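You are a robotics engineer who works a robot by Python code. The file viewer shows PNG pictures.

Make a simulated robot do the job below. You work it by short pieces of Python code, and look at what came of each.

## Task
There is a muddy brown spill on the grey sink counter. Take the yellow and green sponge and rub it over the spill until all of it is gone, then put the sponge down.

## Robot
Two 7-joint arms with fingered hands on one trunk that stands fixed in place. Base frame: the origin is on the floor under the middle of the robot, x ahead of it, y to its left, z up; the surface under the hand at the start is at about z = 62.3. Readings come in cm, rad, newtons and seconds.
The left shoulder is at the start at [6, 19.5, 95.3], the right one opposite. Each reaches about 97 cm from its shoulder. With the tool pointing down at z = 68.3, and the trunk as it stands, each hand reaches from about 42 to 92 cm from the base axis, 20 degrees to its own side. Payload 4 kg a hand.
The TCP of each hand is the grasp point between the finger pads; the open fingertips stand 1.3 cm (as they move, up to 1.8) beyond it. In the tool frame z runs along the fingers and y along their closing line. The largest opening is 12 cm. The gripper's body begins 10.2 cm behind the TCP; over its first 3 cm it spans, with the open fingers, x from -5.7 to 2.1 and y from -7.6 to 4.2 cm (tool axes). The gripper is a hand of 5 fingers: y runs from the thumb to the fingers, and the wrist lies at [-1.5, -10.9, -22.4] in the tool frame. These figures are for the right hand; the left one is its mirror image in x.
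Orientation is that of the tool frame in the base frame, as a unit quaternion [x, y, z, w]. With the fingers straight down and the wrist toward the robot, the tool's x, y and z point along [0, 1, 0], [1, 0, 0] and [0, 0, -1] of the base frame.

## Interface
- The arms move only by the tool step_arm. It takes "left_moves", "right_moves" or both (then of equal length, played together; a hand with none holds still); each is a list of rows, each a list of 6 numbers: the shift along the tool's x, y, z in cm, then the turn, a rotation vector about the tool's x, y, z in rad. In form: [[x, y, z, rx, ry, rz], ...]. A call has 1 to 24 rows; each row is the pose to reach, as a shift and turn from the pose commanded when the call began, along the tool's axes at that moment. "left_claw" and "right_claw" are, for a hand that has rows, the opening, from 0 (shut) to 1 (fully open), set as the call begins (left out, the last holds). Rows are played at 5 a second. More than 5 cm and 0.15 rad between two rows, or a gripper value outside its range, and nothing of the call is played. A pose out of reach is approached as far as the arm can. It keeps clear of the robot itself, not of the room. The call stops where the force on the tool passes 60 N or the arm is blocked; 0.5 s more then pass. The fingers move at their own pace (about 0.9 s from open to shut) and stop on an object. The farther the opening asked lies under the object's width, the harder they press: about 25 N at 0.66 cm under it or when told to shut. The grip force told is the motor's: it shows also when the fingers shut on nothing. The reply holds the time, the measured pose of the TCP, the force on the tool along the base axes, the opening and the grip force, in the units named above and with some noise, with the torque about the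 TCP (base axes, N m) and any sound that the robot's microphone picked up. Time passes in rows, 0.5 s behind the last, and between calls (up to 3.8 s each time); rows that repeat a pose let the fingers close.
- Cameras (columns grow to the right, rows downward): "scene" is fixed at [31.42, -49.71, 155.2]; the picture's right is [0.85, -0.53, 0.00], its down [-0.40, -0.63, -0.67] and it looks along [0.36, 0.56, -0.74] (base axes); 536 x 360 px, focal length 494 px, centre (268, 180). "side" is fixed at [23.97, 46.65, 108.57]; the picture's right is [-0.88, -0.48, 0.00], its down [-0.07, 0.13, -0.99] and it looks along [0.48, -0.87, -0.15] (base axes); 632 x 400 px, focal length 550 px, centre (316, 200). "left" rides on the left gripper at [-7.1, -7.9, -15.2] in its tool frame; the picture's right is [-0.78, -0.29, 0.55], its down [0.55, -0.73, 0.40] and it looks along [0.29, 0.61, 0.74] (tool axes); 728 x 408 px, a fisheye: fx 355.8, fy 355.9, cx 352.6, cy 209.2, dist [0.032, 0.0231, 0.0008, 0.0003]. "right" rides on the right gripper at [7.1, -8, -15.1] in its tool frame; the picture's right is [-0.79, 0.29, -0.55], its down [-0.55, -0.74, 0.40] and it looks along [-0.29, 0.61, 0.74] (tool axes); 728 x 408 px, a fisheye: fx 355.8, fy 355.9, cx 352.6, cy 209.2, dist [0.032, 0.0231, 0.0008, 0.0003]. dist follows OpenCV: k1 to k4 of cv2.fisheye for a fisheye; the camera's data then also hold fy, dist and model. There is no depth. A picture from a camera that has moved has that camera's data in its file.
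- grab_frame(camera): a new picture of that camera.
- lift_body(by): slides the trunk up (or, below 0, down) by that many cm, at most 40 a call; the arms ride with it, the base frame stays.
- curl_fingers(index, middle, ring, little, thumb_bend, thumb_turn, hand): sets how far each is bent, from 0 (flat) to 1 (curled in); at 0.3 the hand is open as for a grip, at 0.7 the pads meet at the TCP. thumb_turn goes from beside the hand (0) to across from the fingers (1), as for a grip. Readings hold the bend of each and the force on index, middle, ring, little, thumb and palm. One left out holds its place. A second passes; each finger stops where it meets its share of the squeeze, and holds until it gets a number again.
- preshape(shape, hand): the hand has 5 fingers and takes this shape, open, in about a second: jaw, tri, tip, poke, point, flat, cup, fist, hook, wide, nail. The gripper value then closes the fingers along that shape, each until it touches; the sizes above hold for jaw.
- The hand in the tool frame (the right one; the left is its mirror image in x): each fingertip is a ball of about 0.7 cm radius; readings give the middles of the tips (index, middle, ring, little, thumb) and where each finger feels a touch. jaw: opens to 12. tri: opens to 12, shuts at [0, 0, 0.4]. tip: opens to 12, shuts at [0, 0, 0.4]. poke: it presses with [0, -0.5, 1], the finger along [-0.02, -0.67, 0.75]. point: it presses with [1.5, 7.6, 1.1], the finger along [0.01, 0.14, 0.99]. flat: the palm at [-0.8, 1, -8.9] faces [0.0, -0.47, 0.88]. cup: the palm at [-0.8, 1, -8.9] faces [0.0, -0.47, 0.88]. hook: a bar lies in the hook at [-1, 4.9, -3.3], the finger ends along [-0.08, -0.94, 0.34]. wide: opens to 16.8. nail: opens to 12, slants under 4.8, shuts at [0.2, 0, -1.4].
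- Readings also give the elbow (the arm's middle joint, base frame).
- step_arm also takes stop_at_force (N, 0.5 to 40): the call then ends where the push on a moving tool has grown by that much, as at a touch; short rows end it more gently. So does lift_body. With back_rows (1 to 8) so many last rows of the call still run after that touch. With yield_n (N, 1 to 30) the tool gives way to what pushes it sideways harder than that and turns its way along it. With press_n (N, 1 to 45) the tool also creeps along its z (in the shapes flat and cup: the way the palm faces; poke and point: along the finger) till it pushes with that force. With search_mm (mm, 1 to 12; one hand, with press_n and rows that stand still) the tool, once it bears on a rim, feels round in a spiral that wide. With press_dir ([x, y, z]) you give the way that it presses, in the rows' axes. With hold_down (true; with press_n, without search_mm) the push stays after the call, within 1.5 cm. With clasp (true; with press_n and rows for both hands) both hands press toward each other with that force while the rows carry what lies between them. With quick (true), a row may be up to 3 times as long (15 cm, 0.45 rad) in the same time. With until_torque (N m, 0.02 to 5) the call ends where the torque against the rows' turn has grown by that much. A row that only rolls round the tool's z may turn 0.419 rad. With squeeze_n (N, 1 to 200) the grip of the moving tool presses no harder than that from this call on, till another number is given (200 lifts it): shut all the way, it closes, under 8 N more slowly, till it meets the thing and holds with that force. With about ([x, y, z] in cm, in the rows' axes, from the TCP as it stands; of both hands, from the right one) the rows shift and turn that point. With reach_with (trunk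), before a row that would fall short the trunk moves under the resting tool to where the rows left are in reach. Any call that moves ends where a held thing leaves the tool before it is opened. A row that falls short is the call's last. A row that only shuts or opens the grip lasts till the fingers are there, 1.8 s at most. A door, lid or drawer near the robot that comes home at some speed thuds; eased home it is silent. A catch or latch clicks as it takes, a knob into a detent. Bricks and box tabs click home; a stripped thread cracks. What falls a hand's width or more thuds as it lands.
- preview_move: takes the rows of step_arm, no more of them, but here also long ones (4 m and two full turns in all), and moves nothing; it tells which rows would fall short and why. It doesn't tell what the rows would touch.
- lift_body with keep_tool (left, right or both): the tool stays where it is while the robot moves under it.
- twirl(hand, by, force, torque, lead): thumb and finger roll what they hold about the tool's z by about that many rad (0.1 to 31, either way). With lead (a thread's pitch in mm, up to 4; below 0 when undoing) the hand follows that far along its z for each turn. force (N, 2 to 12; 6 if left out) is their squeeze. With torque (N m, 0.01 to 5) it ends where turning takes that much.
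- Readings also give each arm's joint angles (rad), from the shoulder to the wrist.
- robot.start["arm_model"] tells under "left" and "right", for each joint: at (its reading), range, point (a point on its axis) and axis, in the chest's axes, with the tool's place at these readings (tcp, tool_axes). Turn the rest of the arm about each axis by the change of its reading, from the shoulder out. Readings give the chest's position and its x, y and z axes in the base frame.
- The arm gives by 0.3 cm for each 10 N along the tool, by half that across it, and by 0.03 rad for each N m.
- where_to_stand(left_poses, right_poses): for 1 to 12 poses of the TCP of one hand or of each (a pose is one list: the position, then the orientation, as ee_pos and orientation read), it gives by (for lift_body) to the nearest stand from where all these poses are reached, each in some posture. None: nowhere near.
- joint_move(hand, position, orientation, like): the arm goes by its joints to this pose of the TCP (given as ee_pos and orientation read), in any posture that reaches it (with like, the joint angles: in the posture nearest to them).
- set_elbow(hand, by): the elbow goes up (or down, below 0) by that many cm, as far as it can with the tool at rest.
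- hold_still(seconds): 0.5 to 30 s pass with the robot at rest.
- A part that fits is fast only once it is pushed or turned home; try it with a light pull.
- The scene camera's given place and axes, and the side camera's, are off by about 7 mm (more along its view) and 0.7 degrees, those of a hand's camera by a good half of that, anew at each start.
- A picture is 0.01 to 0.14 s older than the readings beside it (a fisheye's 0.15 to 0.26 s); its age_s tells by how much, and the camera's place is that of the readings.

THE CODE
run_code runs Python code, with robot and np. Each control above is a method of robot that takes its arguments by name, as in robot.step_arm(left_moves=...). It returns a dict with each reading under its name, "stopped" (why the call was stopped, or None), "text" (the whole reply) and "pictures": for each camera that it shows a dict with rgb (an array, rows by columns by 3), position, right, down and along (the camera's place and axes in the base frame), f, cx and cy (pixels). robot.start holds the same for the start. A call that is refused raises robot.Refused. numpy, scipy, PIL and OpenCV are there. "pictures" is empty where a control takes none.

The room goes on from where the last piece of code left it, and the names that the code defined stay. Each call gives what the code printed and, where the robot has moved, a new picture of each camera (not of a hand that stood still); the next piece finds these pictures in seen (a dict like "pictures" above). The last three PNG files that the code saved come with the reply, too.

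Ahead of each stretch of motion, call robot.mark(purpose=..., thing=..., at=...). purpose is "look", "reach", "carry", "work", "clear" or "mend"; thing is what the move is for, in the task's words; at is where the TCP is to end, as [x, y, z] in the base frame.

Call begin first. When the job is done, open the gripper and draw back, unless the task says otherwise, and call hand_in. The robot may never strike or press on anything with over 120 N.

Request:
begin()

```text
The code runs in /workdir/runs/start0.
t: 0.0
left_ee_pos: [62.7, 6.73, 104.72]
left_orientation: [0.707, 0.707, 0.0, 0.001]
left_force: [-0.3, -0.6, 0.8]
left_moment: [0.01, 0.04, 0.04]
left_grip_width: 12.01
left_finger_force: 0.0
left_shape: jaw
left_bend: [0.3, 0.3, 0.3, 0.3, 0.3, 0.97]
left_finger forces: [0.0, 0.0, 0.0, 0.0, 0.0, 0.0]
left_fingertips: [[-0.56, 6.63, 0.45], [1.09, 6.75, 0.42], [2.86, 6.76, 0.03], [4.28, 6.87, -1.9], [0.0, -6.71, 0.17]]
left_joint angles: [-0.101, 0.367, 0.323, 1.374, 2.391, -0.993, -2.599]
left_elbow: [21.61, 27.82, 125.75]
right_ee_pos: [49.63, -40.82, 103.46]
right_orientation: [0.707, 0.708, 0.0, -0.001]
right_force: [-0.5, 0.3, 0.2]
right_moment: [0.01, -0.01, 0.01]
right_grip_width: 11.99
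right_finger_force: 0.1
right_shape: jaw
right_bend: [0.3, 0.3, 0.3, 0.3, 0.3, 0.97]
right_finger forces: [0.1, 0.0, 0.0, 0.0, 0.0, 0.1]
right_fingertips: [[0.62, 6.76, 0.5], [-1.14, 6.68, 0.52], [-2.81, 6.82, 0.11], [-4.36, 6.88, -1.87], [-0.03, -6.69, 0.2]]
right_joint angles: [0.321, -0.159, 0.159, 1.843, -0.222, 0.766, -0.169]
right_elbow: [4.52, -30.59, 128.89]
trunk travel left (down, up): [-37.5, 21.5]
chest position: [0.12, -0.1, 95.18]
chest axes: [[1.0, 0.0004, -0.0015], [-0.0004, 1.0, 0.0005], [0.0015, -0.0005, 1.0]]
at 0 s; pictures: scene, right, left, side
```

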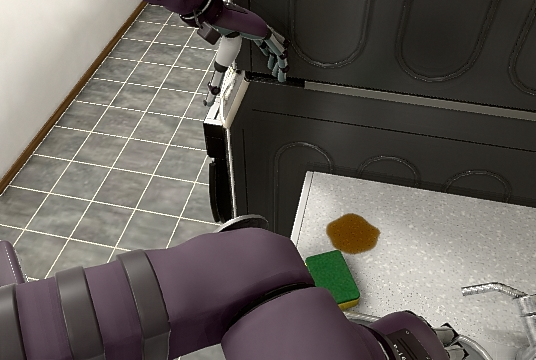

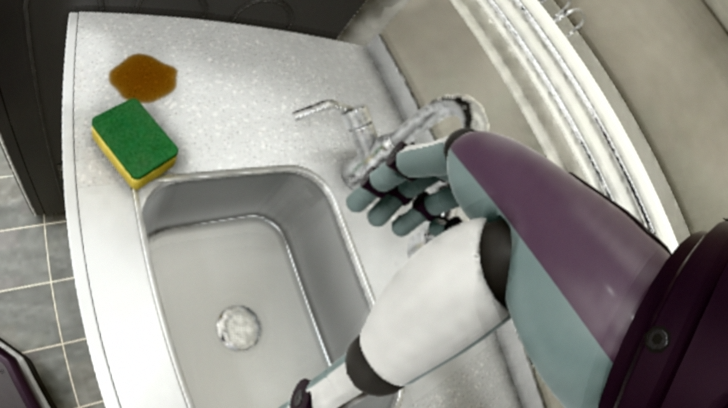

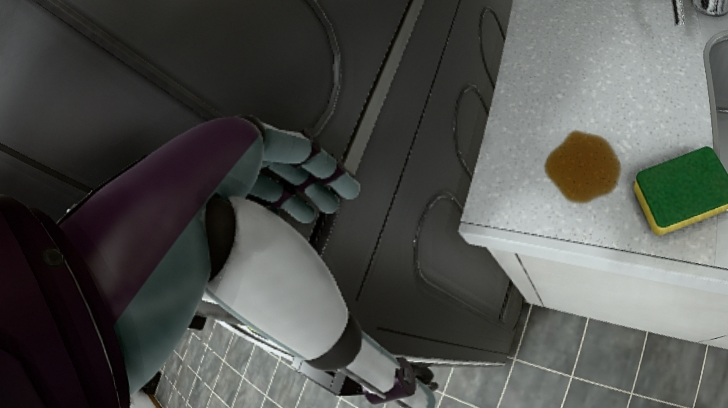

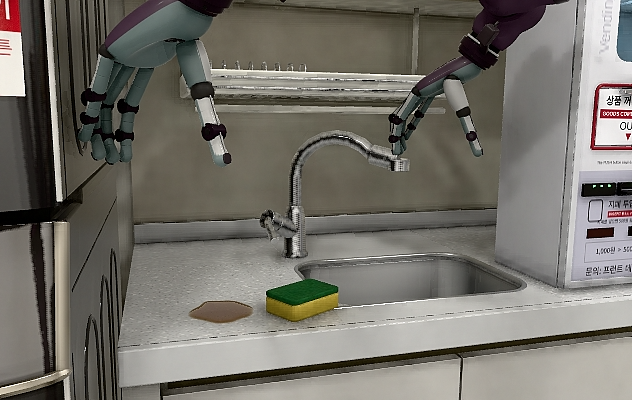

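```python
import numpy as np, cv2
from PIL import Image
S=robot.start
print(S.keys())
for k,p in S['pictures'].items():
    print(k,{a:(b if a!='rgb' else b.shape) for a,b in p.items()})
print(S['arm_model'])
def crop(p,box,s,name):
    im=Image.fromarray(p['rgb']).crop(box)
    im=im.resize((im.width*s,im.height*s),Image.BICUBIC); im.save(name)
P=S['pictures']
crop(P['scene'],(280,160,440,330),6,'a.png')
crop(P['side'],(100,240,380,380),4,'b.png')
crop(P['right'],(50,0,250,220),5,'c.png')
```

```text
dict_keys(['stopped', 'text', 't', 'left_ee_pos', 'left_orientation', 'left_force', 'left_moment', 'left_grip_width', 'left_finger_force', 'left_shape', 'left_bend', 'left_finger forces', 'left_fingertips', 'left_joint angles', 'left_elbow', 'right_ee_pos', 'right_orientation', 'right_force', 'right_moment', 'right_grip_width', 'right_finger_force', 'right_shape', 'right_bend', 'right_finger forces', 'right_fingertips', 'right_joint angles', 'right_elbow', 'trunk travel left (down, up)', 'chest position', 'chest axes', 'pictures', 'arm_model'])
scene {'position': array([ 31.42, -49.71, 155.2 ]), 'right': array([ 0.8458, -0.5335,  0.    ]), 'down': array([-0.3972, -0.6297, -0.6676]), 'along': array([ 0.3562,  0.5646, -0.7445]), 'f': 494.5, 'cx': 268.0, 'cy': 180.0, 'age_s': 0.029, 'rgb': (360, 536, 3)}
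right {'position': array([ 41.66, -33.65, 118.69]), 'right': array([ 0.2915, -0.7849,  0.5467]), 'down': array([-0.7352, -0.5495, -0.3969]), 'along': array([ 0.612 , -0.2862, -0.7373]), 'f': 355.8, 'cx': 352.6, 'cy': 209.2, 'fy': 355.9, 'dist': array([0.032 , 0.0231, 0.0008, 0.0003]), 'model': 'fisheye', 'age_s': 0.239, 'rgb': (408, 728, 3)}
left {'position': array([ 54.89,  -0.32, 120.09]), 'right': array([-0.2888, -0.7849, -0.5483]), 'down': array([-0.735 ,  0.5488, -0.3983]), 'along': array([ 0.6134,  0.2879, -0.7354]), 'f': 355.8, 'cx': 352.6, 'cy': 209.2, 'fy': 355.9, 'dist': array([0.032 , 0.0231, 0.0008, 0.0003]), 'model': 'fisheye', 'age_s': 0.215, 'rgb': (408, 728, 3)}
side {'position': array([ 23.97,  46.65, 108.57]), 'right': array([-0.8756, -0.4831,  0.    ]), 'down': array([-0.0713,  0.1292, -0.9891]), 'along': array([ 0.4778, -0.866 , -0.1476]), 'f': 549.5, 'cx': 316.0, 'cy': 200.0, 'age_s': 0.038, 'rgb': (400, 632, 3)}
{'left': {'at': [-0.10088, 0.36704, 0.32358, 1.3734, 2.39145, -0.99327, -2.59897], 'range': [[-2.25147, 2.25147], [-1.46608, 2.05949], [-2.56563, 2.56563], [0.03491, 2.56563], [-2.86234, 2.86234], [-2.00713, 2.00713], [-3.00197, 3.00197]], 'point': [[5.88, 13.81, -15.58], [5.86, 19.51, 0.03], [9.62, 22.54, 9.43], [21.59, 27.74, 30.69], [32.48, 24.28, 34.1], [51.51, 8.33, 32.05], [55.74, 8.33, 26.47]], 'axis': [[-0.0014, 0.3434, 0.9392], [0.1012, 0.9344, -0.3415], [-0.3557, -0.2866, -0.8896], [0.3914, 0.8187, -0.4203], [-0.902, 0.4318, 0.0011], [-0.4106, -0.857, -0.3112], [-0.6042, 0.0001, 0.7969]], 'slides': [False, False, False, False, False, False, False], 'tcp': [62.44, 6.82, 9.72], 'tool_axes': [[-0.001, 1.0, -0.0009], [1.0, 0.001, 0.0029], [0.0029, -0.0009, -1.0]]}, 'right': {'at': [0.32062, -0.15917, 0.15848, 1.84272, -0.22218, 0.76585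, -0.1686], 'range': [[-2.25147, 2.25147], [-1.46608, 2.05949], [-2.56563, 2.56563], [0.03491, 2.56563], [-2.86234, 2.86234], [-2.00713, 2.00713], [-3.00197, 3.00197]], 'point': [[5.88, -13.72, -15.57], [5.86, -19.41, 0.05], [4.25, -22.49, 10.03], [4.18, -30.43, 33.68], [15.71, -33.0, 35.36], [38.41, -42.19, 30.8], [42.63, -42.19, 25.22]], 'axis': [[0.0014, 0.3424, -0.9396], [0.3147, 0.8917, 0.3254], [-0.1518, -0.2912, 0.9446], [0.1629, 0.9352, 0.3145], [0.9799, -0.116, -0.1626], [0.1334, 0.9859, 0.1007], [0.6033, -0.0002, -0.7975]], 'slides': [False, False, False, False, False, False, False], 'tcp': [49.31, -40.7, 8.45], 'tool_axes': [[-0.0005, 1.0, -0.0006], [1.0, 0.0005, 0.0019], [0.0019, -0.0006, -1.0]]}}
at 0 s; pictures: a.png, b.png, c.png
```

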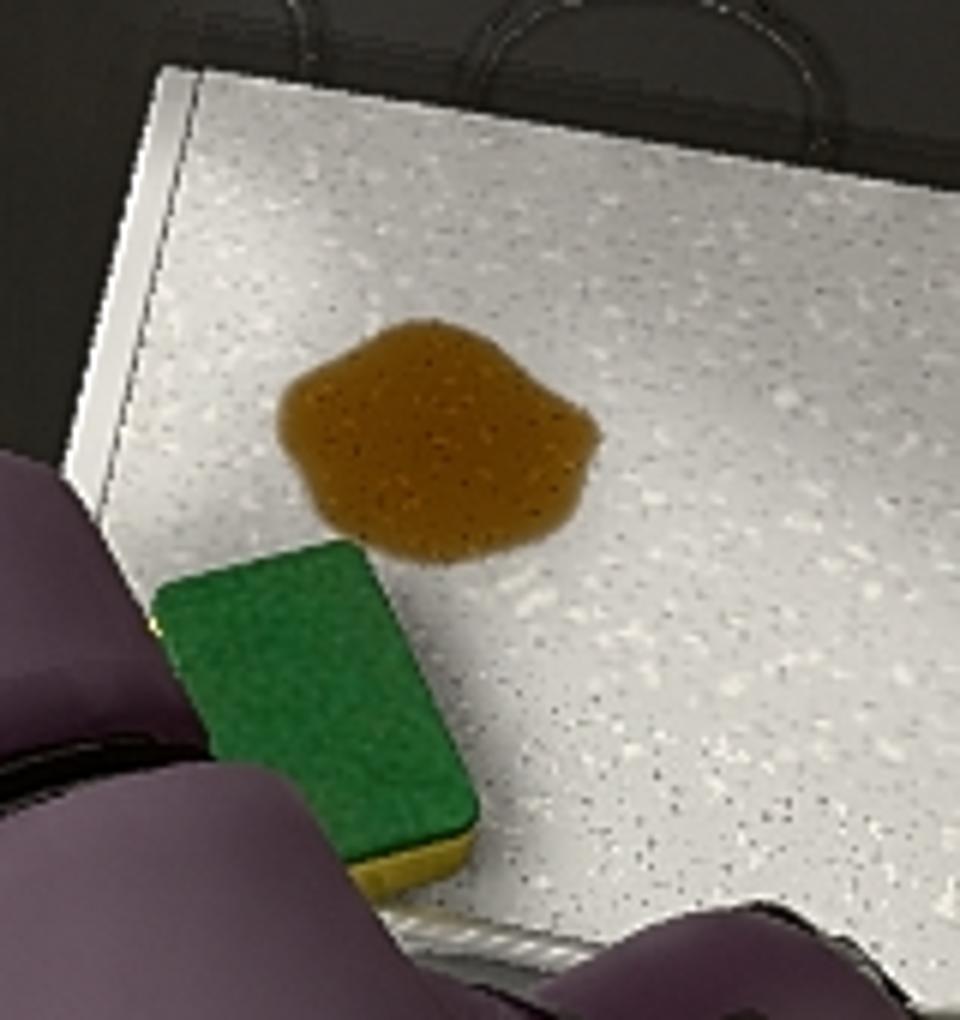

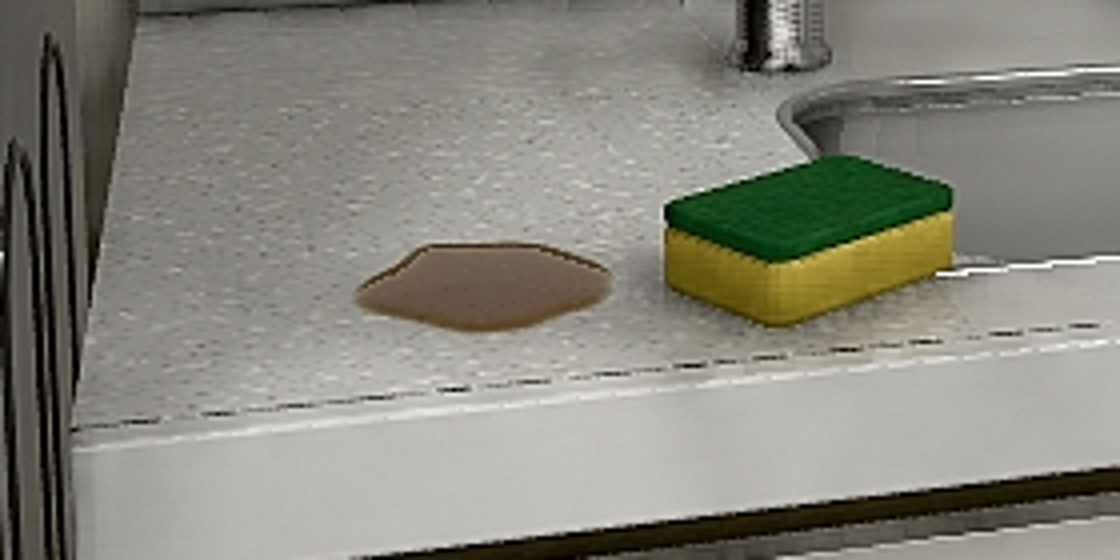

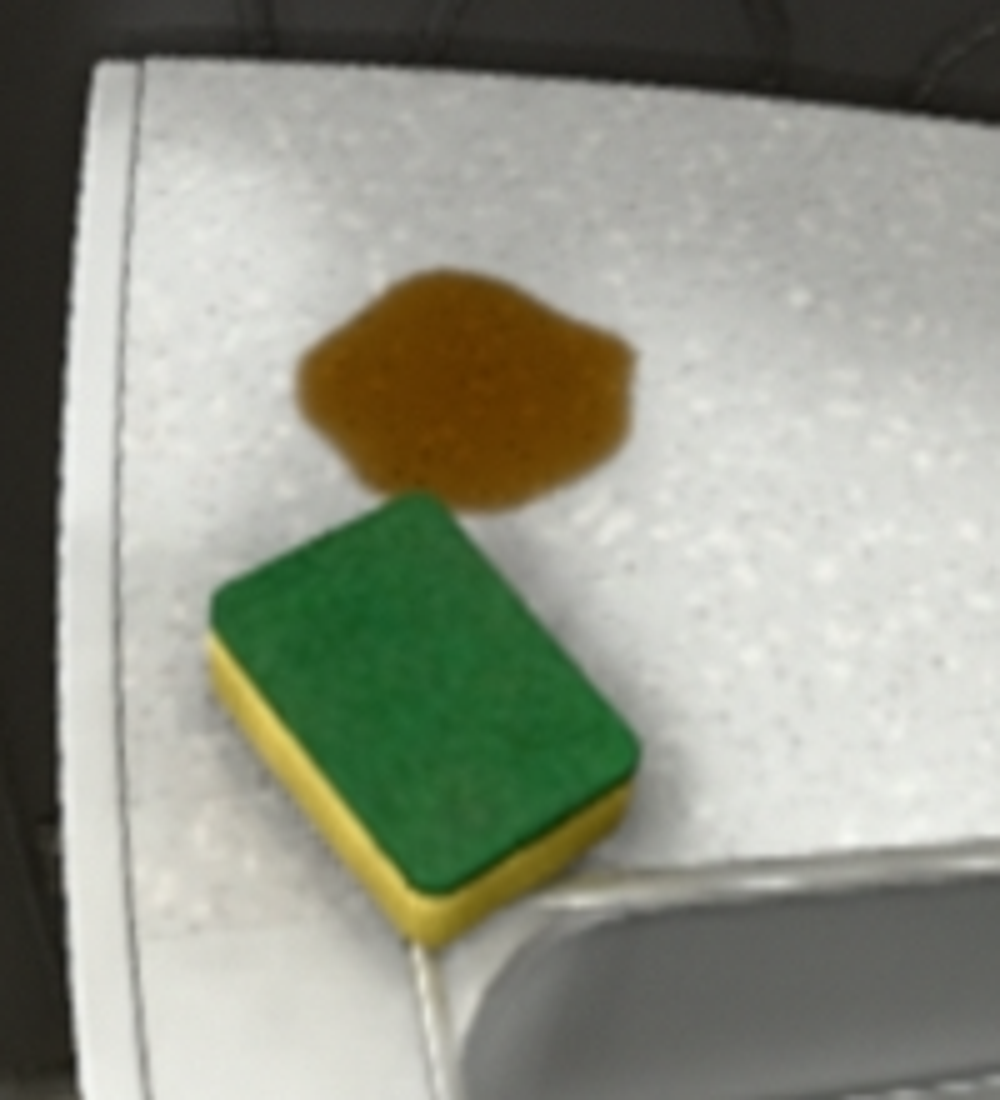

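```python
def ray(p,u,v):
    if p.get('model')=='fisheye':
        K=np.array([[p['f'],0,p['cx']],[0,p['fy'],p['cy']],[0,0,1]])
        xd=(u-p['cx'])/p['f']; yd=(v-p['cy'])/p['fy']
        td=np.hypot(xd,yd); k=p['dist']; t=td
        for i in range(30):
            t=td/(1+k[0]*t**2+k[1]*t**4+k[2]*t**6+k[3]*t**8)
        s=np.sin(t)/td if td>1e-9 else 1
        d=p['right']*xd*s+p['down']*yd*s+p['along']*np.cos(t)
    else:
        d=p['right']*(u-p['cx'])/p['f']+p['down']*(v-p['cy'])/p['f']+p['along']
    return np.array(p['position']),d/np.linalg.norm(d)
def proj(p,X):
    d=np.array(X,float)-p['position']; x,y,z=d@p['right'],d@p['down'],d@p['along']
    if p.get('model')=='fisheye':
        r=np.hypot(x,y); t=np.arctan2(r,z); k=p['dist']
        td=t*(1+k[0]*t**2+k[1]*t**4+k[2]*t**6+k[3]*t**8)
        return np.array([p['cx']+p['f']*td*x/r,p['cy']+p['fy']*td*y/r])
    return np.array([p['cx']+p['f']*x/z,p['cy']+p['f']*y/z])
def tri(rs):
    A=np.zeros((3,3));b=np.zeros(3)
    for o,d in rs:
        M=np.eye(3)-np.outer(d,d);A+=M;b+=M@o
    X=np.linalg.solve(A,b)
    return X,[round(float(np.linalg.norm(np.cross(X-o,d))),2) for o,d in rs]
def onz(p,u,v,z):
    o,d=ray(p,u,v); return o+d*(z-o[2])/d[2]
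def brown(p):
    hsv=cv2.cvtColor(p['rgb'],cv2.COLOR_RGB2HSV)
    return ((hsv[...,0]>8)&(hsv[...,0]<22)&(hsv[...,1]>150)&(hsv[...,2]>60)).astype(np.uint8)
def green(p):
    hsv=cv2.cvtColor(p['rgb'],cv2.COLOR_RGB2HSV)
    return ((hsv[...,0]>50)&(hsv[...,0]<80)&(hsv[...,1]>130)&(hsv[...,2]>30)).astype(np.uint8)
def big(m):
    cs,_=cv2.findContours(m,cv2.RETR_EXTERNAL,cv2.CHAIN_APPROX_NONE)
    return max(cs,key=cv2.contourArea)
cen={}
for k in ['right','left']:
    c=big(brown(P[k])); M=cv2.moments(c); cen[k]=(M['m10']/M['m00'],M['m01']/M['m00'])
cen['scene']=(280+438/6-.5,160+443/6-.5); cen['side']=(100+487/4-.5,240+286/4-.5)
print(cen)
print(tri([ray(P[k],*cen[k]) for k in cen]))
print(tri([ray(P[k],*cen[k]) for k in ['left','right']]))
g={}
for k in ['right','left','side']:
    c=big(green(P[k])); M=cv2.moments(c); g[k]=(M['m10']/M['m00'],M['m01']/M['m00'])
print(g, tri([ray(P[k],*g[k]) for k in g]))
crop(P['left'],(440,80,728,300),4,'a.png')
crop(P['side'],(0,0,632,400),2,'b.png')
crop(P['scene'],(0,0,536,360),2,'c.png')
```

```text
{'right': (143.1047018904508, 78.05525933107126), 'left': (582.7507079288025, 166.9077164239482), 'scene': (352.5, 233.33333333333331), 'side': (221.25, 311.0)}
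(array([ 72.46324489, -13.35607552,  80.85204015]), [1.27, 0.45, 0.69, 0.27])
(array([ 72.49535652, -13.58383243,  79.96702695]), [0.77, 0.77])
{'right': (134.37765806634533, 138.0292977979397), 'left': (684.5197205079095, 186.1656380790239), 'side': (301.759341563786, 291.2742386831275)} (array([ 62.7129119 , -19.99597657,  83.20256437]), [1.05, 0.56, 0.55])
at 0 s; pictures: a.png, b.png, c.png
```

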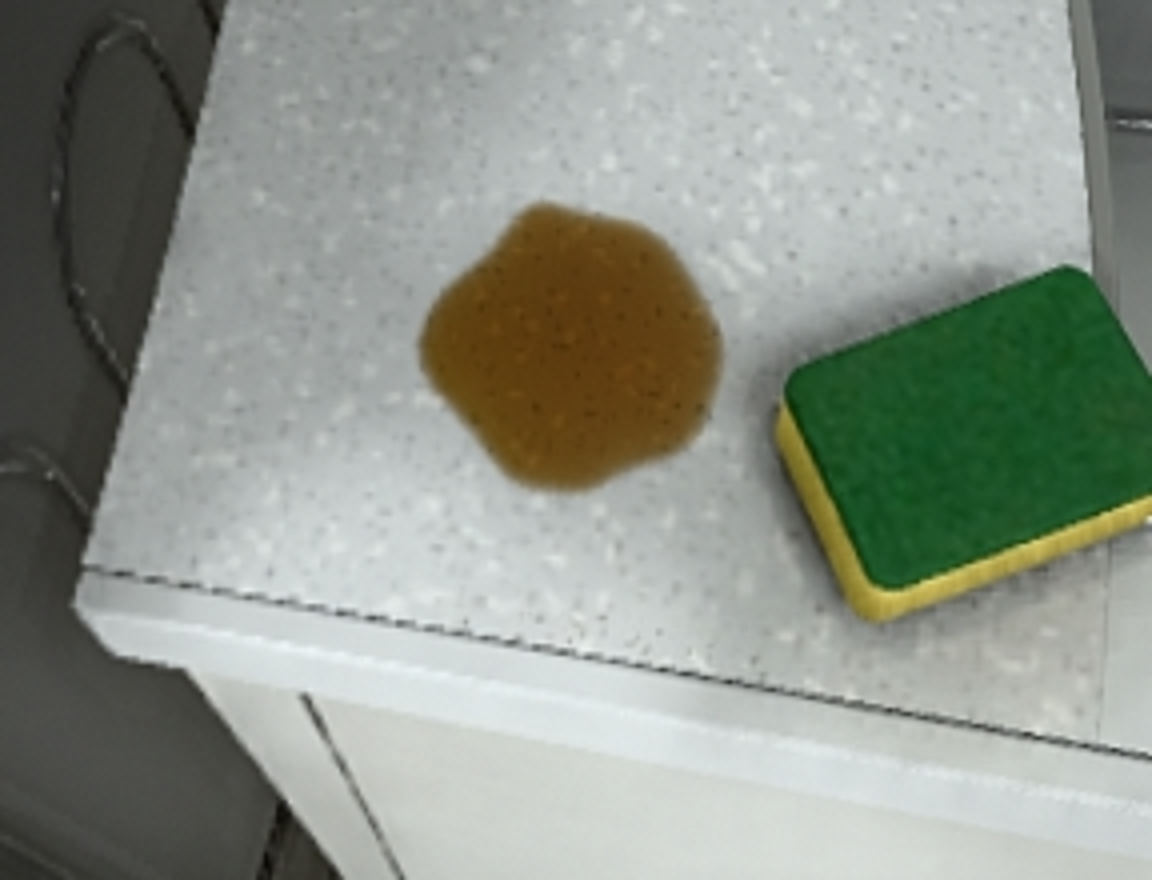

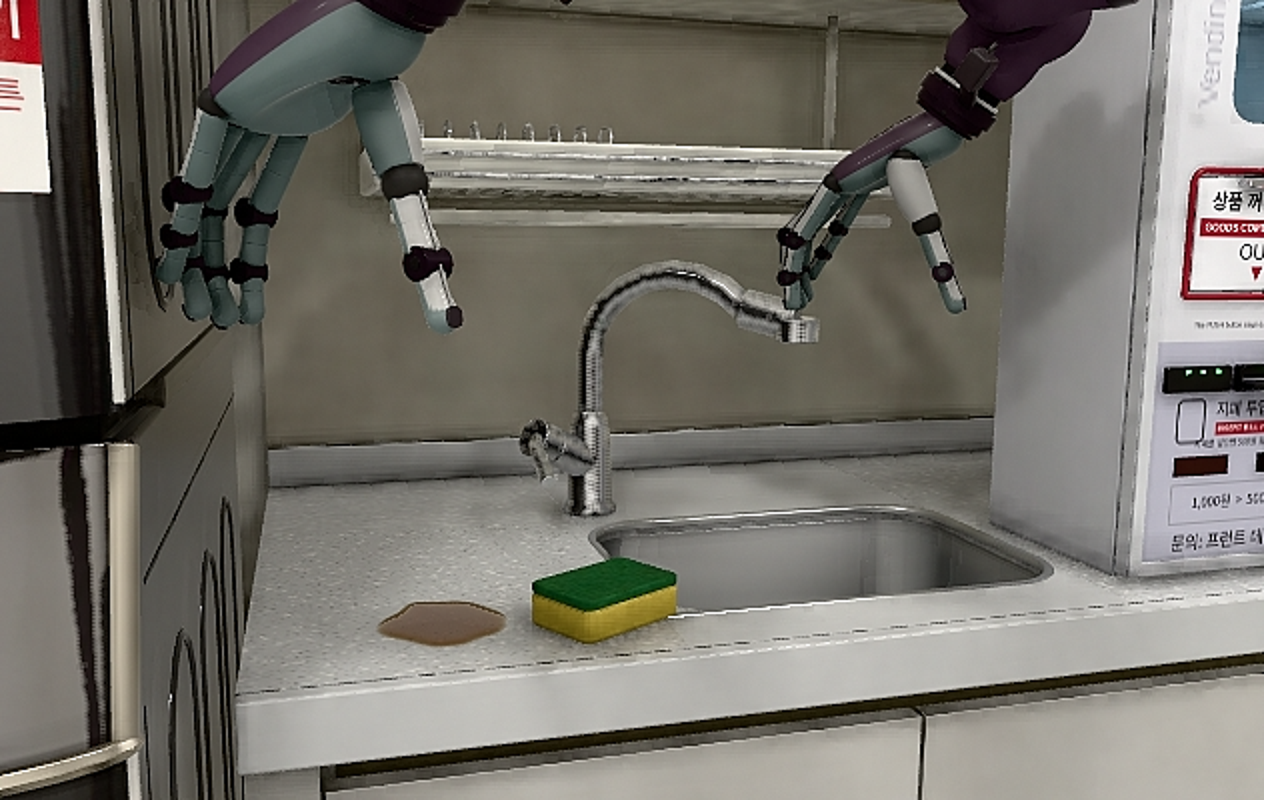

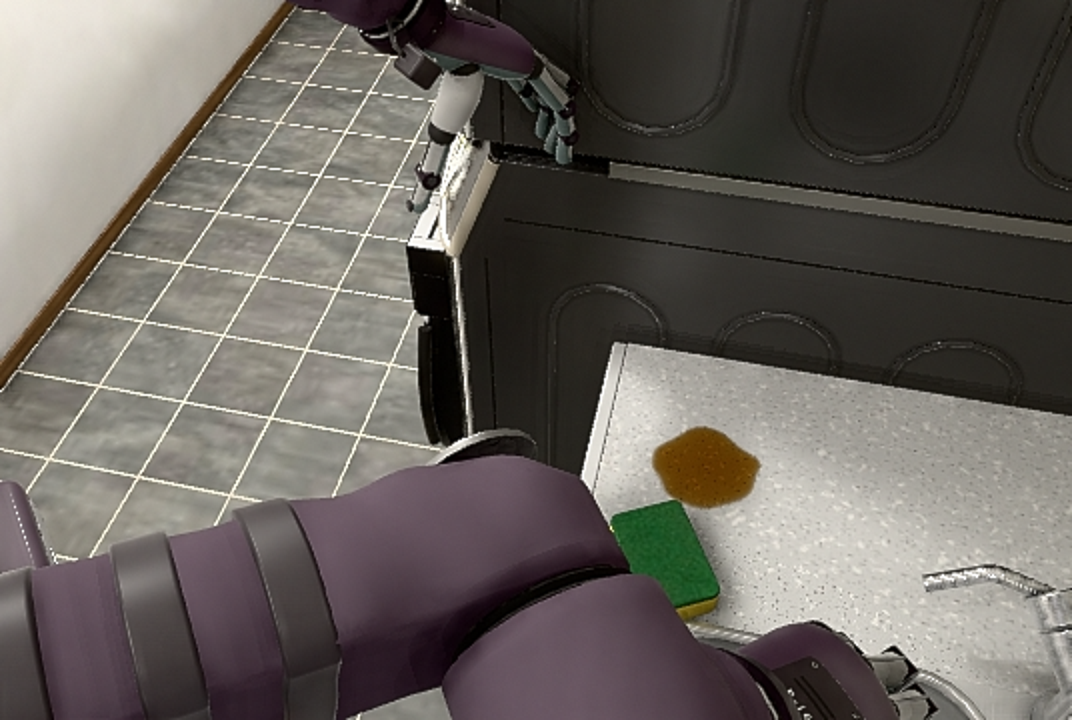

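```python
from scipy.spatial.transform import Rotation as R
from scipy.optimize import least_squares
def px(k,u,v):
    o={'right':(50,0,5),'scene':(280,160,6),'left':(440,80,4),'side':(100,240,4)}[k]
    return (o[0]+u/o[2]-.5,o[1]+v/o[2]-.5)
obs={
 'corner':{'right':px('right',145,60),'scene':px('scene',203,72),'left':px('left',85,567),'side':px('side',72,431)},
 'spill':cen,
 'tip':{'right':px('right',636,352),'scene':px('scene',601,430),'left':px('left',540,203),'side':px('side',425,245)},
 # virtual corners of the sponge top
 'A':{'right':px('right',198,600),'scene':px('scene',145,590),'left':px('left',878,602),'side':px('side',775,245)},
 'B':{'right':px('right',422,480),'scene':px('scene',358,533),'left':px('left',778,378),'side':px('side',655,205)},
 'C':{'right':px('right',652,755),'scene':px('scene',487,818),'left':px('left',1080,258),'side':px('side',838,151)},
 'D':{'right':px('right',425,902),'side':px('side',962,187)},
}
for n,o in obs.items(): print(n,tri([ray(P[k],*o[k]) for k in o]))
def adj(p,x):
    q=dict(p); r=R.from_rotvec(x[3:6]).as_matrix()
    q['position']=p['position']+x[:3]
    for a in ['right','down','along']: q[a]=r@p[a]
    return q
cams=['scene','side','left','right']; names=list(obs)
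X0=np.array([tri([ray(P[k],*obs[n][k]) for k in obs[n]])[0] for n in names])
def res(x):
    C={k:adj(P[k],x[6*i:6*i+6]) for i,k in enumerate(cams)}
    X=x[24:].reshape(-1,3); r=[]
    for j,n in enumerate(names):
        for k,uv in obs[n].items(): r+=list((proj(C[k],X[j])-uv)/0.8)
    for i,k in enumerate(cams):
        s=1 if i<2 else .6
        r+=list(x[6*i:6*i+3]/(.5*s))+list(x[6*i+3:6*i+6]/(.008*s))
    r+=[(X[0,2]-X[1,2])/.1,(X[0,2]-X[2,2])/.1]+[(X[3,2]-X[j,2])/.1 for j in (4,5,6)]
    return np.array(r)
sol=least_squares(res,np.r_[np.zeros(24),X0.ravel()])
np.set_printoptions(precision=2,suppress=True)
print(sol.cost,sol.x[:24].reshape(4,6)*[1,1,1,57,57,57])
XX=dict(zip(names,sol.x[24:].reshape(-1,3)));print(XX)
CAM={k:sol.x[6*i:6*i+6] for i,k in enumerate(cams)}
C={k:adj(P[k],CAM[k]) for k in cams}
def projN(p,X):
    d=X-p['position']; x,y,z=d@p['right'],d@p['down'],d@p['along']
    if p.get('model')=='fisheye':
        r=np.hypot(x,y)+1e-9; t=np.arctan2(r,z); k=p['dist']
        td=t*(1+k[0]*t**2+k[1]*t**4+k[2]*t**6+k[3]*t**8)
        return p['cx']+p['f']*td*x/r,p['cy']+p['fy']*td*y/r
    return p['cx']+p['f']*x/z,p['cy']+p['f']*y/z
def ortho(p,z,x0=40,x1=105,y0=-55,y1=15,s=12,grid=True):
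    xs=np.arange(x1,x0,-1/s); ys=np.arange(y1,y0,-1/s)
    X=np.stack(np.broadcast_arrays(xs[:,None],ys[None,:],z),-1).astype(float)
    u,v=projN(p,X)
    im=cv2.remap(p['rgb'],u.astype(np.float32),v.astype(np.float32),cv2.INTER_CUBIC)
    if grid:
        for x in range(int(np.ceil(x0/5)*5),int(x1),5):
            r=int((x1-x)*s); cv2.line(im,(0,r),(im.shape[1],r),(0,150,255),1); cv2.putText(im,str(x),(2,r-2),0,.45,(255,0,0),1)
        for y in range(int(np.ceil(y0/5)*5),int(y1),5):
            c=int((y1-y)*s); cv2.line(im,(c,0),(c,im.shape[0]),(0,150,255),1); cv2.putText(im,str(y),(c+2,12),0,.45,(255,0,0),1)
    return im
zc=XX['spill'][2]
for k,n in zip(['right','left','scene'],'abc'): Image.fromarray(ortho(C[k],zc)).save(n+'.png')
```

```text
corner (array([75.48654292,  2.75547662, 80.92484915]), [1.23, 0.77, 0.69, 0.23])
spill (array([ 72.46324489, -13.35607552,  80.85204015]), [1.27, 0.45, 0.69, 0.27])
tip (array([ 77.09195502, -15.68787549,  80.90883466]), [1.28, 0.63, 0.53, 0.4])
A (array([ 60.85686785, -14.38511124,  83.9050459 ]), [1.12, 0.51, 0.38, 0.38])
B (array([ 66.95055776, -16.08562962,  83.98416885]), [1.13, 0.56, 0.45, 0.28])
C (array([ 64.41420259, -25.03478907,  83.99194001]), [1.14, 0.45, 0.47, 0.36])
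D (array([ 57.89077841, -23.42149934,  83.82816749]), [0.72, 0.72])
11.227197751305805 [[-0.02 -0.11 -0.24 -0.4   0.32 -0.16]
 [-0.12  0.12 -0.3   0.28  0.04 -0.28]
 [-0.34  0.04 -0.15  0.12  0.3   0.18]
 [ 0.39 -0.04  0.35 -0.01 -0.36 -0.24]]
{'corner': array([75.63,  2.58, 80.34]), 'spill': array([ 72.52, -13.59,  80.3 ]), 'tip': array([ 77.21, -15.98,  80.33]), 'A': array([ 60.86, -14.57,  83.36]), 'B': array([ 67.01, -16.33,  83.4 ]), 'C': array([ 64.47, -25.36,  83.38]), 'D': array([ 58.2 , -23.55,  83.35])}
at 0 s; pictures: a.png, b.png, c.png
```

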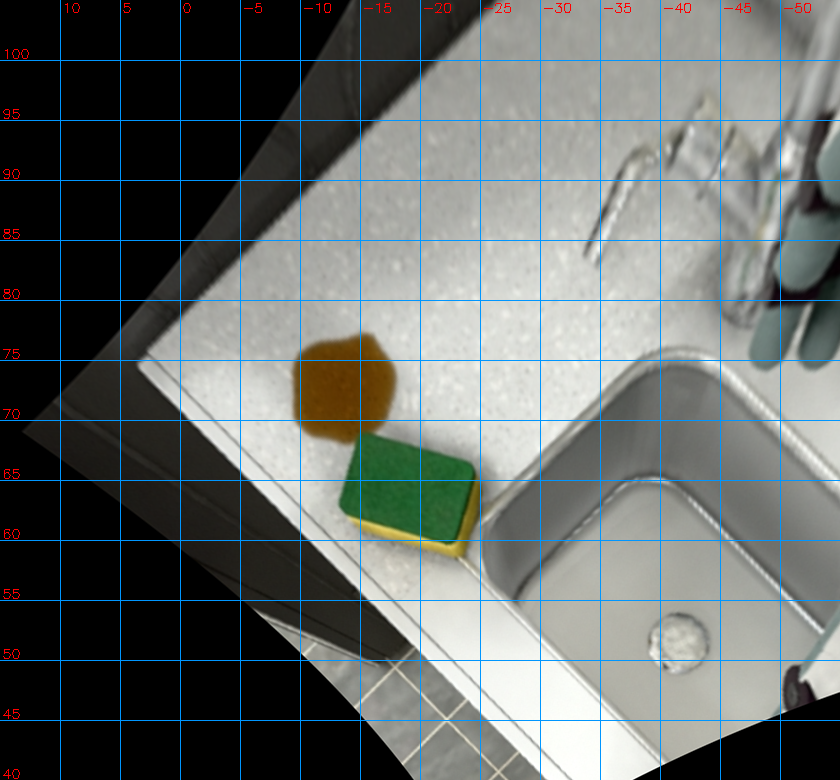

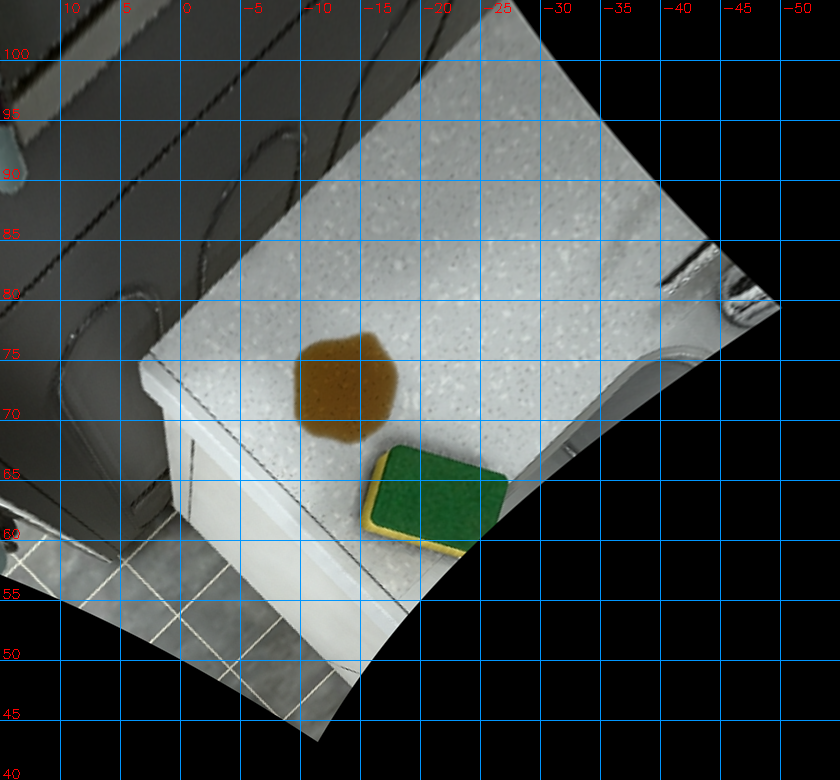

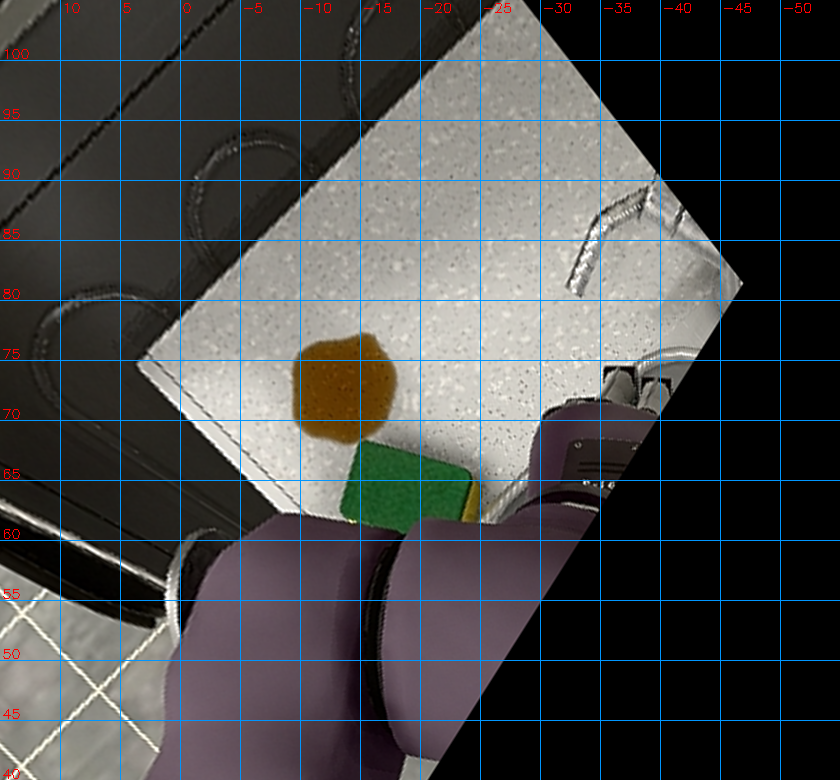

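```python
print('spout end',tri([ray(C['side'],400,165),ray(C['right'],428,236)]))
print('arc top',tri([ray(C['side'],340,135),ray(C['right'],462,103)]))
print('lever',tri([ray(C['side'],271,238),ray(C['right'],295,116),ray(C['scene'],463,291)]))
print('base',onz(C['side'],295,255,80.3))
def Rdown(yaw):
    c,s=np.cos(yaw),np.sin(yaw)
    y=np.array([c,s,0]); z=np.array([0,0,-1.]); return np.c_[np.cross(y,z),y,z]
cmdP=np.array(S['right_ee_pos'],float); cmdR=R.from_quat(S['right_orientation']).as_matrix()
def rows_to(poses,p0=None,R0=None):
    p0=cmdP if p0 is None else p0; R0=cmdR if R0 is None else R0
    return [list(map(float,np.r_[R0.T@(np.array(p)-p0),R.from_matrix(R0.T@Rm).as_rotvec()])) for p,Rm in poses]
sc=np.mean([XX[k] for k in 'ABCD'],0)
l=(XX['A']+XX['B']-XX['C']-XX['D'])/2; w=(XX['B']+XX['C']-XX['A']-XX['D'])/2
print(sc,np.linalg.norm(l),np.linalg.norm(w),np.degrees(np.arctan2(w[1],w[0])),np.degrees(np.arctan2(l[1],l[0]))-90)
yaw=np.radians(-16); RG=Rdown(yaw)
G=sc+0.6*RG[:,0]; G[2]=82.7
H=G+[0,0,6.5]
def bez(pts,t):
    pts=[np.array(p,float) for p in pts]
    while len(pts)>1: pts=[a+(b-a)*t for a,b in zip(pts,pts[1:])]
    return pts[0]
n=12; path=[]
for i in range(1,n+1):
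    t=i/n; t=0.5*t+0.5*(3*t*t-2*t**3)
    path.append((bez([cmdP,cmdP+[3,10,-1],H+[0,0,8],H],t),Rdown(yaw*min(1,t*1.15))))
rows=rows_to(path); print(np.array([p for p,_ in path])); print(np.linalg.norm(np.diff(np.array([[0]*6]+rows)[:,:3],axis=0),axis=1))
extra=[(G,RG),(np.array([68,-10,82.7]),RG),(np.array([78,-11,82.7]),RG),(np.array([78,-18,82.7]),RG)]
print(robot.preview_move(right_moves=rows_to(path+extra))['text'])
```

```text
spout end (array([ 59.15, -48.32,  99.86]), [0.99, 0.99])
arc top (array([ 69.37, -44.89, 105.54]), [0.99, 0.99])
lever (array([ 77.03, -34.14,  86.39]), [0.22, 0.07, 0.15])
base [ 79.55 -46.37  80.3 ]
[ 62.63 -19.95  83.37] 9.371583083263031 6.457614596179424 -16.02384182607203 -16.09034987771861
[[ 50.15 -39.27 103.27]
 [ 50.99 -37.17 102.92]
 [ 52.2  -34.66 102.34]
 [ 53.73 -31.89 101.49]
 [ 55.5  -29.05 100.36]
 [ 57.34 -26.35  98.95]
 [ 59.09 -23.97  97.33]
 [ 60.57 -22.06  95.55]
 [ 61.69 -20.68  93.72]
 [ 62.39 -19.85  91.97]
 [ 62.72 -19.47  90.41]
 [ 62.8  -19.38  89.2 ]]
[1.65 2.29 2.85 3.28 3.53 3.56 3.37 3.01 2.54 2.07 1.63 1.22]
every row is in reach
right fingertips at the last pose, as now bent (base frame): [[84.5, -19.3, 82.4], [84.1, -20.9, 82.4], [83.7, -22.6, 82.9], [83.4, -24.0, 84.7], [71.5, -16.1, 82.6]]
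at 0 s; pictures: scene, side
```

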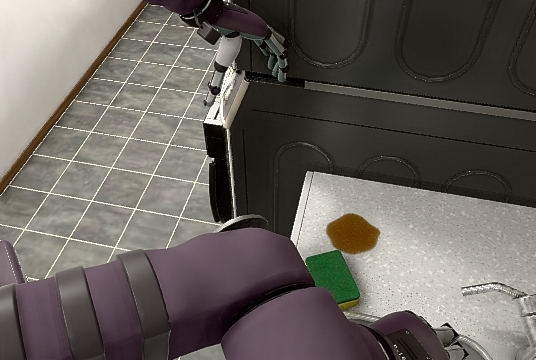

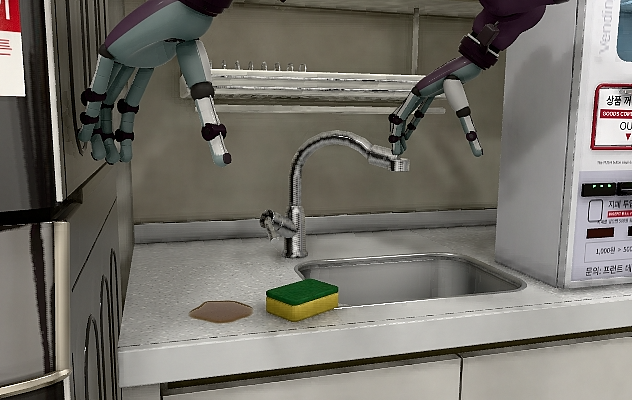

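```python
def show(r,h='right'):
    print('stopped',r['stopped'],'t',r['t'])
    for k in ['ee_pos','orientation','force','moment','grip_width','finger_force','finger forces','fingertips','elbow']:
        print(' ',k,r.get(h+'_'+k))
def go(poses,**kw):
    global cmdP,cmdR,last
    r=robot.step_arm(right_moves=rows_to(poses),**kw)
    cmdP,cmdR=np.array(poses[-1][0],float),poses[-1][1]
    last=r
    return r
path=[]
for i in range(1,n+1):
    t=i/n; t=0.5*t+0.5*(3*t*t-2*t**3)
    path.append((bez([cmdP,cmdP+[1.5,10,0],H+[0,0,8],H],t),Rdown(yaw*min(1,t*1.15))))
robot.mark(purpose='reach',thing='yellow and green sponge',at=[float(v) for v in G])
r=go(path,right_claw=0.8); print(r['text'])
```

```text
t: 3.6
left_ee_pos: [62.73, 6.76, 104.73]
left_orientation: [0.707, 0.707, 0.0, 0.0]
left_force: [-0.2, 1.0, -0.1]
left_moment: [-0.02, 0.02, -0.02]
left_grip_width: 12.01
left_finger_force: 0.1
left_shape: jaw
left_bend: [0.3, 0.3, 0.3, 0.3, 0.3, 0.97]
left_finger forces: [0.0, 0.0, 0.0, 0.0, 0.0, 0.0]
left_fingertips: [[-0.56, 6.63, 0.45], [1.09, 6.75, 0.42], [2.86, 6.76, 0.03], [4.28, 6.87, -1.9], [0.0, -6.71, 0.17]]
left_joint angles: [-0.101, 0.367, 0.325, 1.374, 2.391, -0.995, -2.599]
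left_elbow: [21.86, 27.61, 125.94]
right_ee_pos: [62.9, -19.59, 89.31]
right_orientation: [0.799, 0.602, -0.002, 0.0]
right_force: [1.2, 0.6, -1.0]
right_moment: [-0.03, 0.03, -0.02]
right_grip_width: 9.62
right_finger_force: 0.0
right_shape: jaw
right_bend: [0.38, 0.38, 0.38, 0.38, 0.38, 0.98]
right_finger forces: [0.1, 0.0, 0.1, 0.0, 0.0, 0.0]
right_fingertips: [[0.54, 5.48, 0.49], [-1.07, 5.44, 0.54], [-2.7, 5.66, -0.03], [-4.34, 5.72, -1.43], [0.01, -5.58, 0.37]]
right_joint angles: [0.173, 0.321, 0.414, 2.046, -1.388, 0.695, 1.442]
right_elbow: [20.73, -31.62, 125.3]
right joints allow a turn about the tool's z of: [2.269, -2.793]
trunk travel left (down, up): [-37.5, 21.5]
chest position: [0.17, -0.07, 95.18]
chest axes: [[1.0, 0.0, -0.002], [0.0, 1.0, 0.0002], [0.002, -0.0002, 1.0]]
at 4 s; pictures: scene, right, side
```

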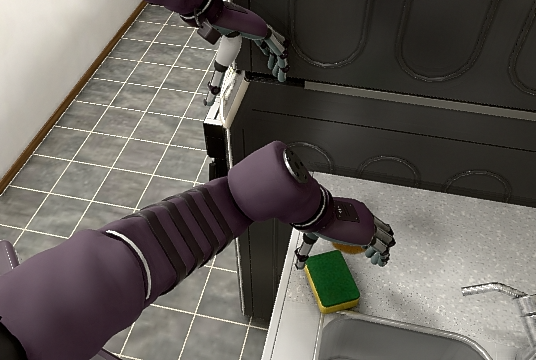

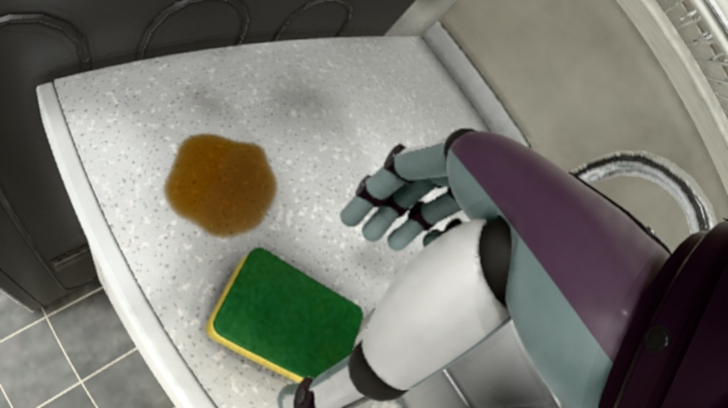

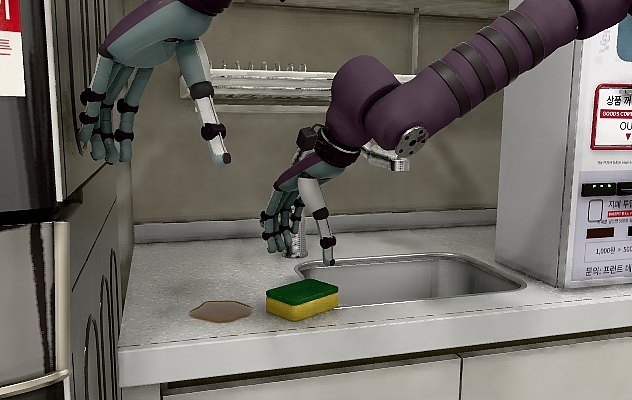

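```python
P1=dict(seen)
def tips(r,h='right'):
    Rm=R.from_quat(r[h+'_orientation']).as_matrix(); return np.array(r[h+'_ee_pos'])+np.array(r[h+'_fingertips'])@Rm.T
def adjhand(p,p0,x):
    A0=np.c_[p0['right'],p0['down'],p0['along']]; A=np.c_[p['right'],p['down'],p['along']]; T=A@A0.T
    return adj(p,np.r_[T@x[:3],T@x[3:]])
C1={'scene':adj(P1['scene'],CAM['scene']),'side':adj(P1['side'],CAM['side']),'right':adjhand(P1['right'],P['right'],CAM['right'])}
def overlay(p,pts,box,s,name):
    im=np.array(Image.fromarray(p['rgb']).crop(box).resize(((box[2]-box[0])*s,(box[3]-box[1])*s),Image.BICUBIC))
    for X in pts:
        u,v=proj(p,X); cv2.circle(im,(int((u+.5-box[0])*s),int((v+.5-box[1])*s)),3,(255,0,0),-1)
    Image.fromarray(im).save(name)
pts=list(tips(r))+list(XX.values())
overlay(C1['side'],pts,(180,190,360,340),6,'a.png')
overlay(C1['scene'],pts,(270,190,410,330),7,'b.png')
overlay(C1['right'],pts,(130,100,480,408),3,'c.png')
```

```text
at 4 s; pictures: a.png, b.png, c.png
```

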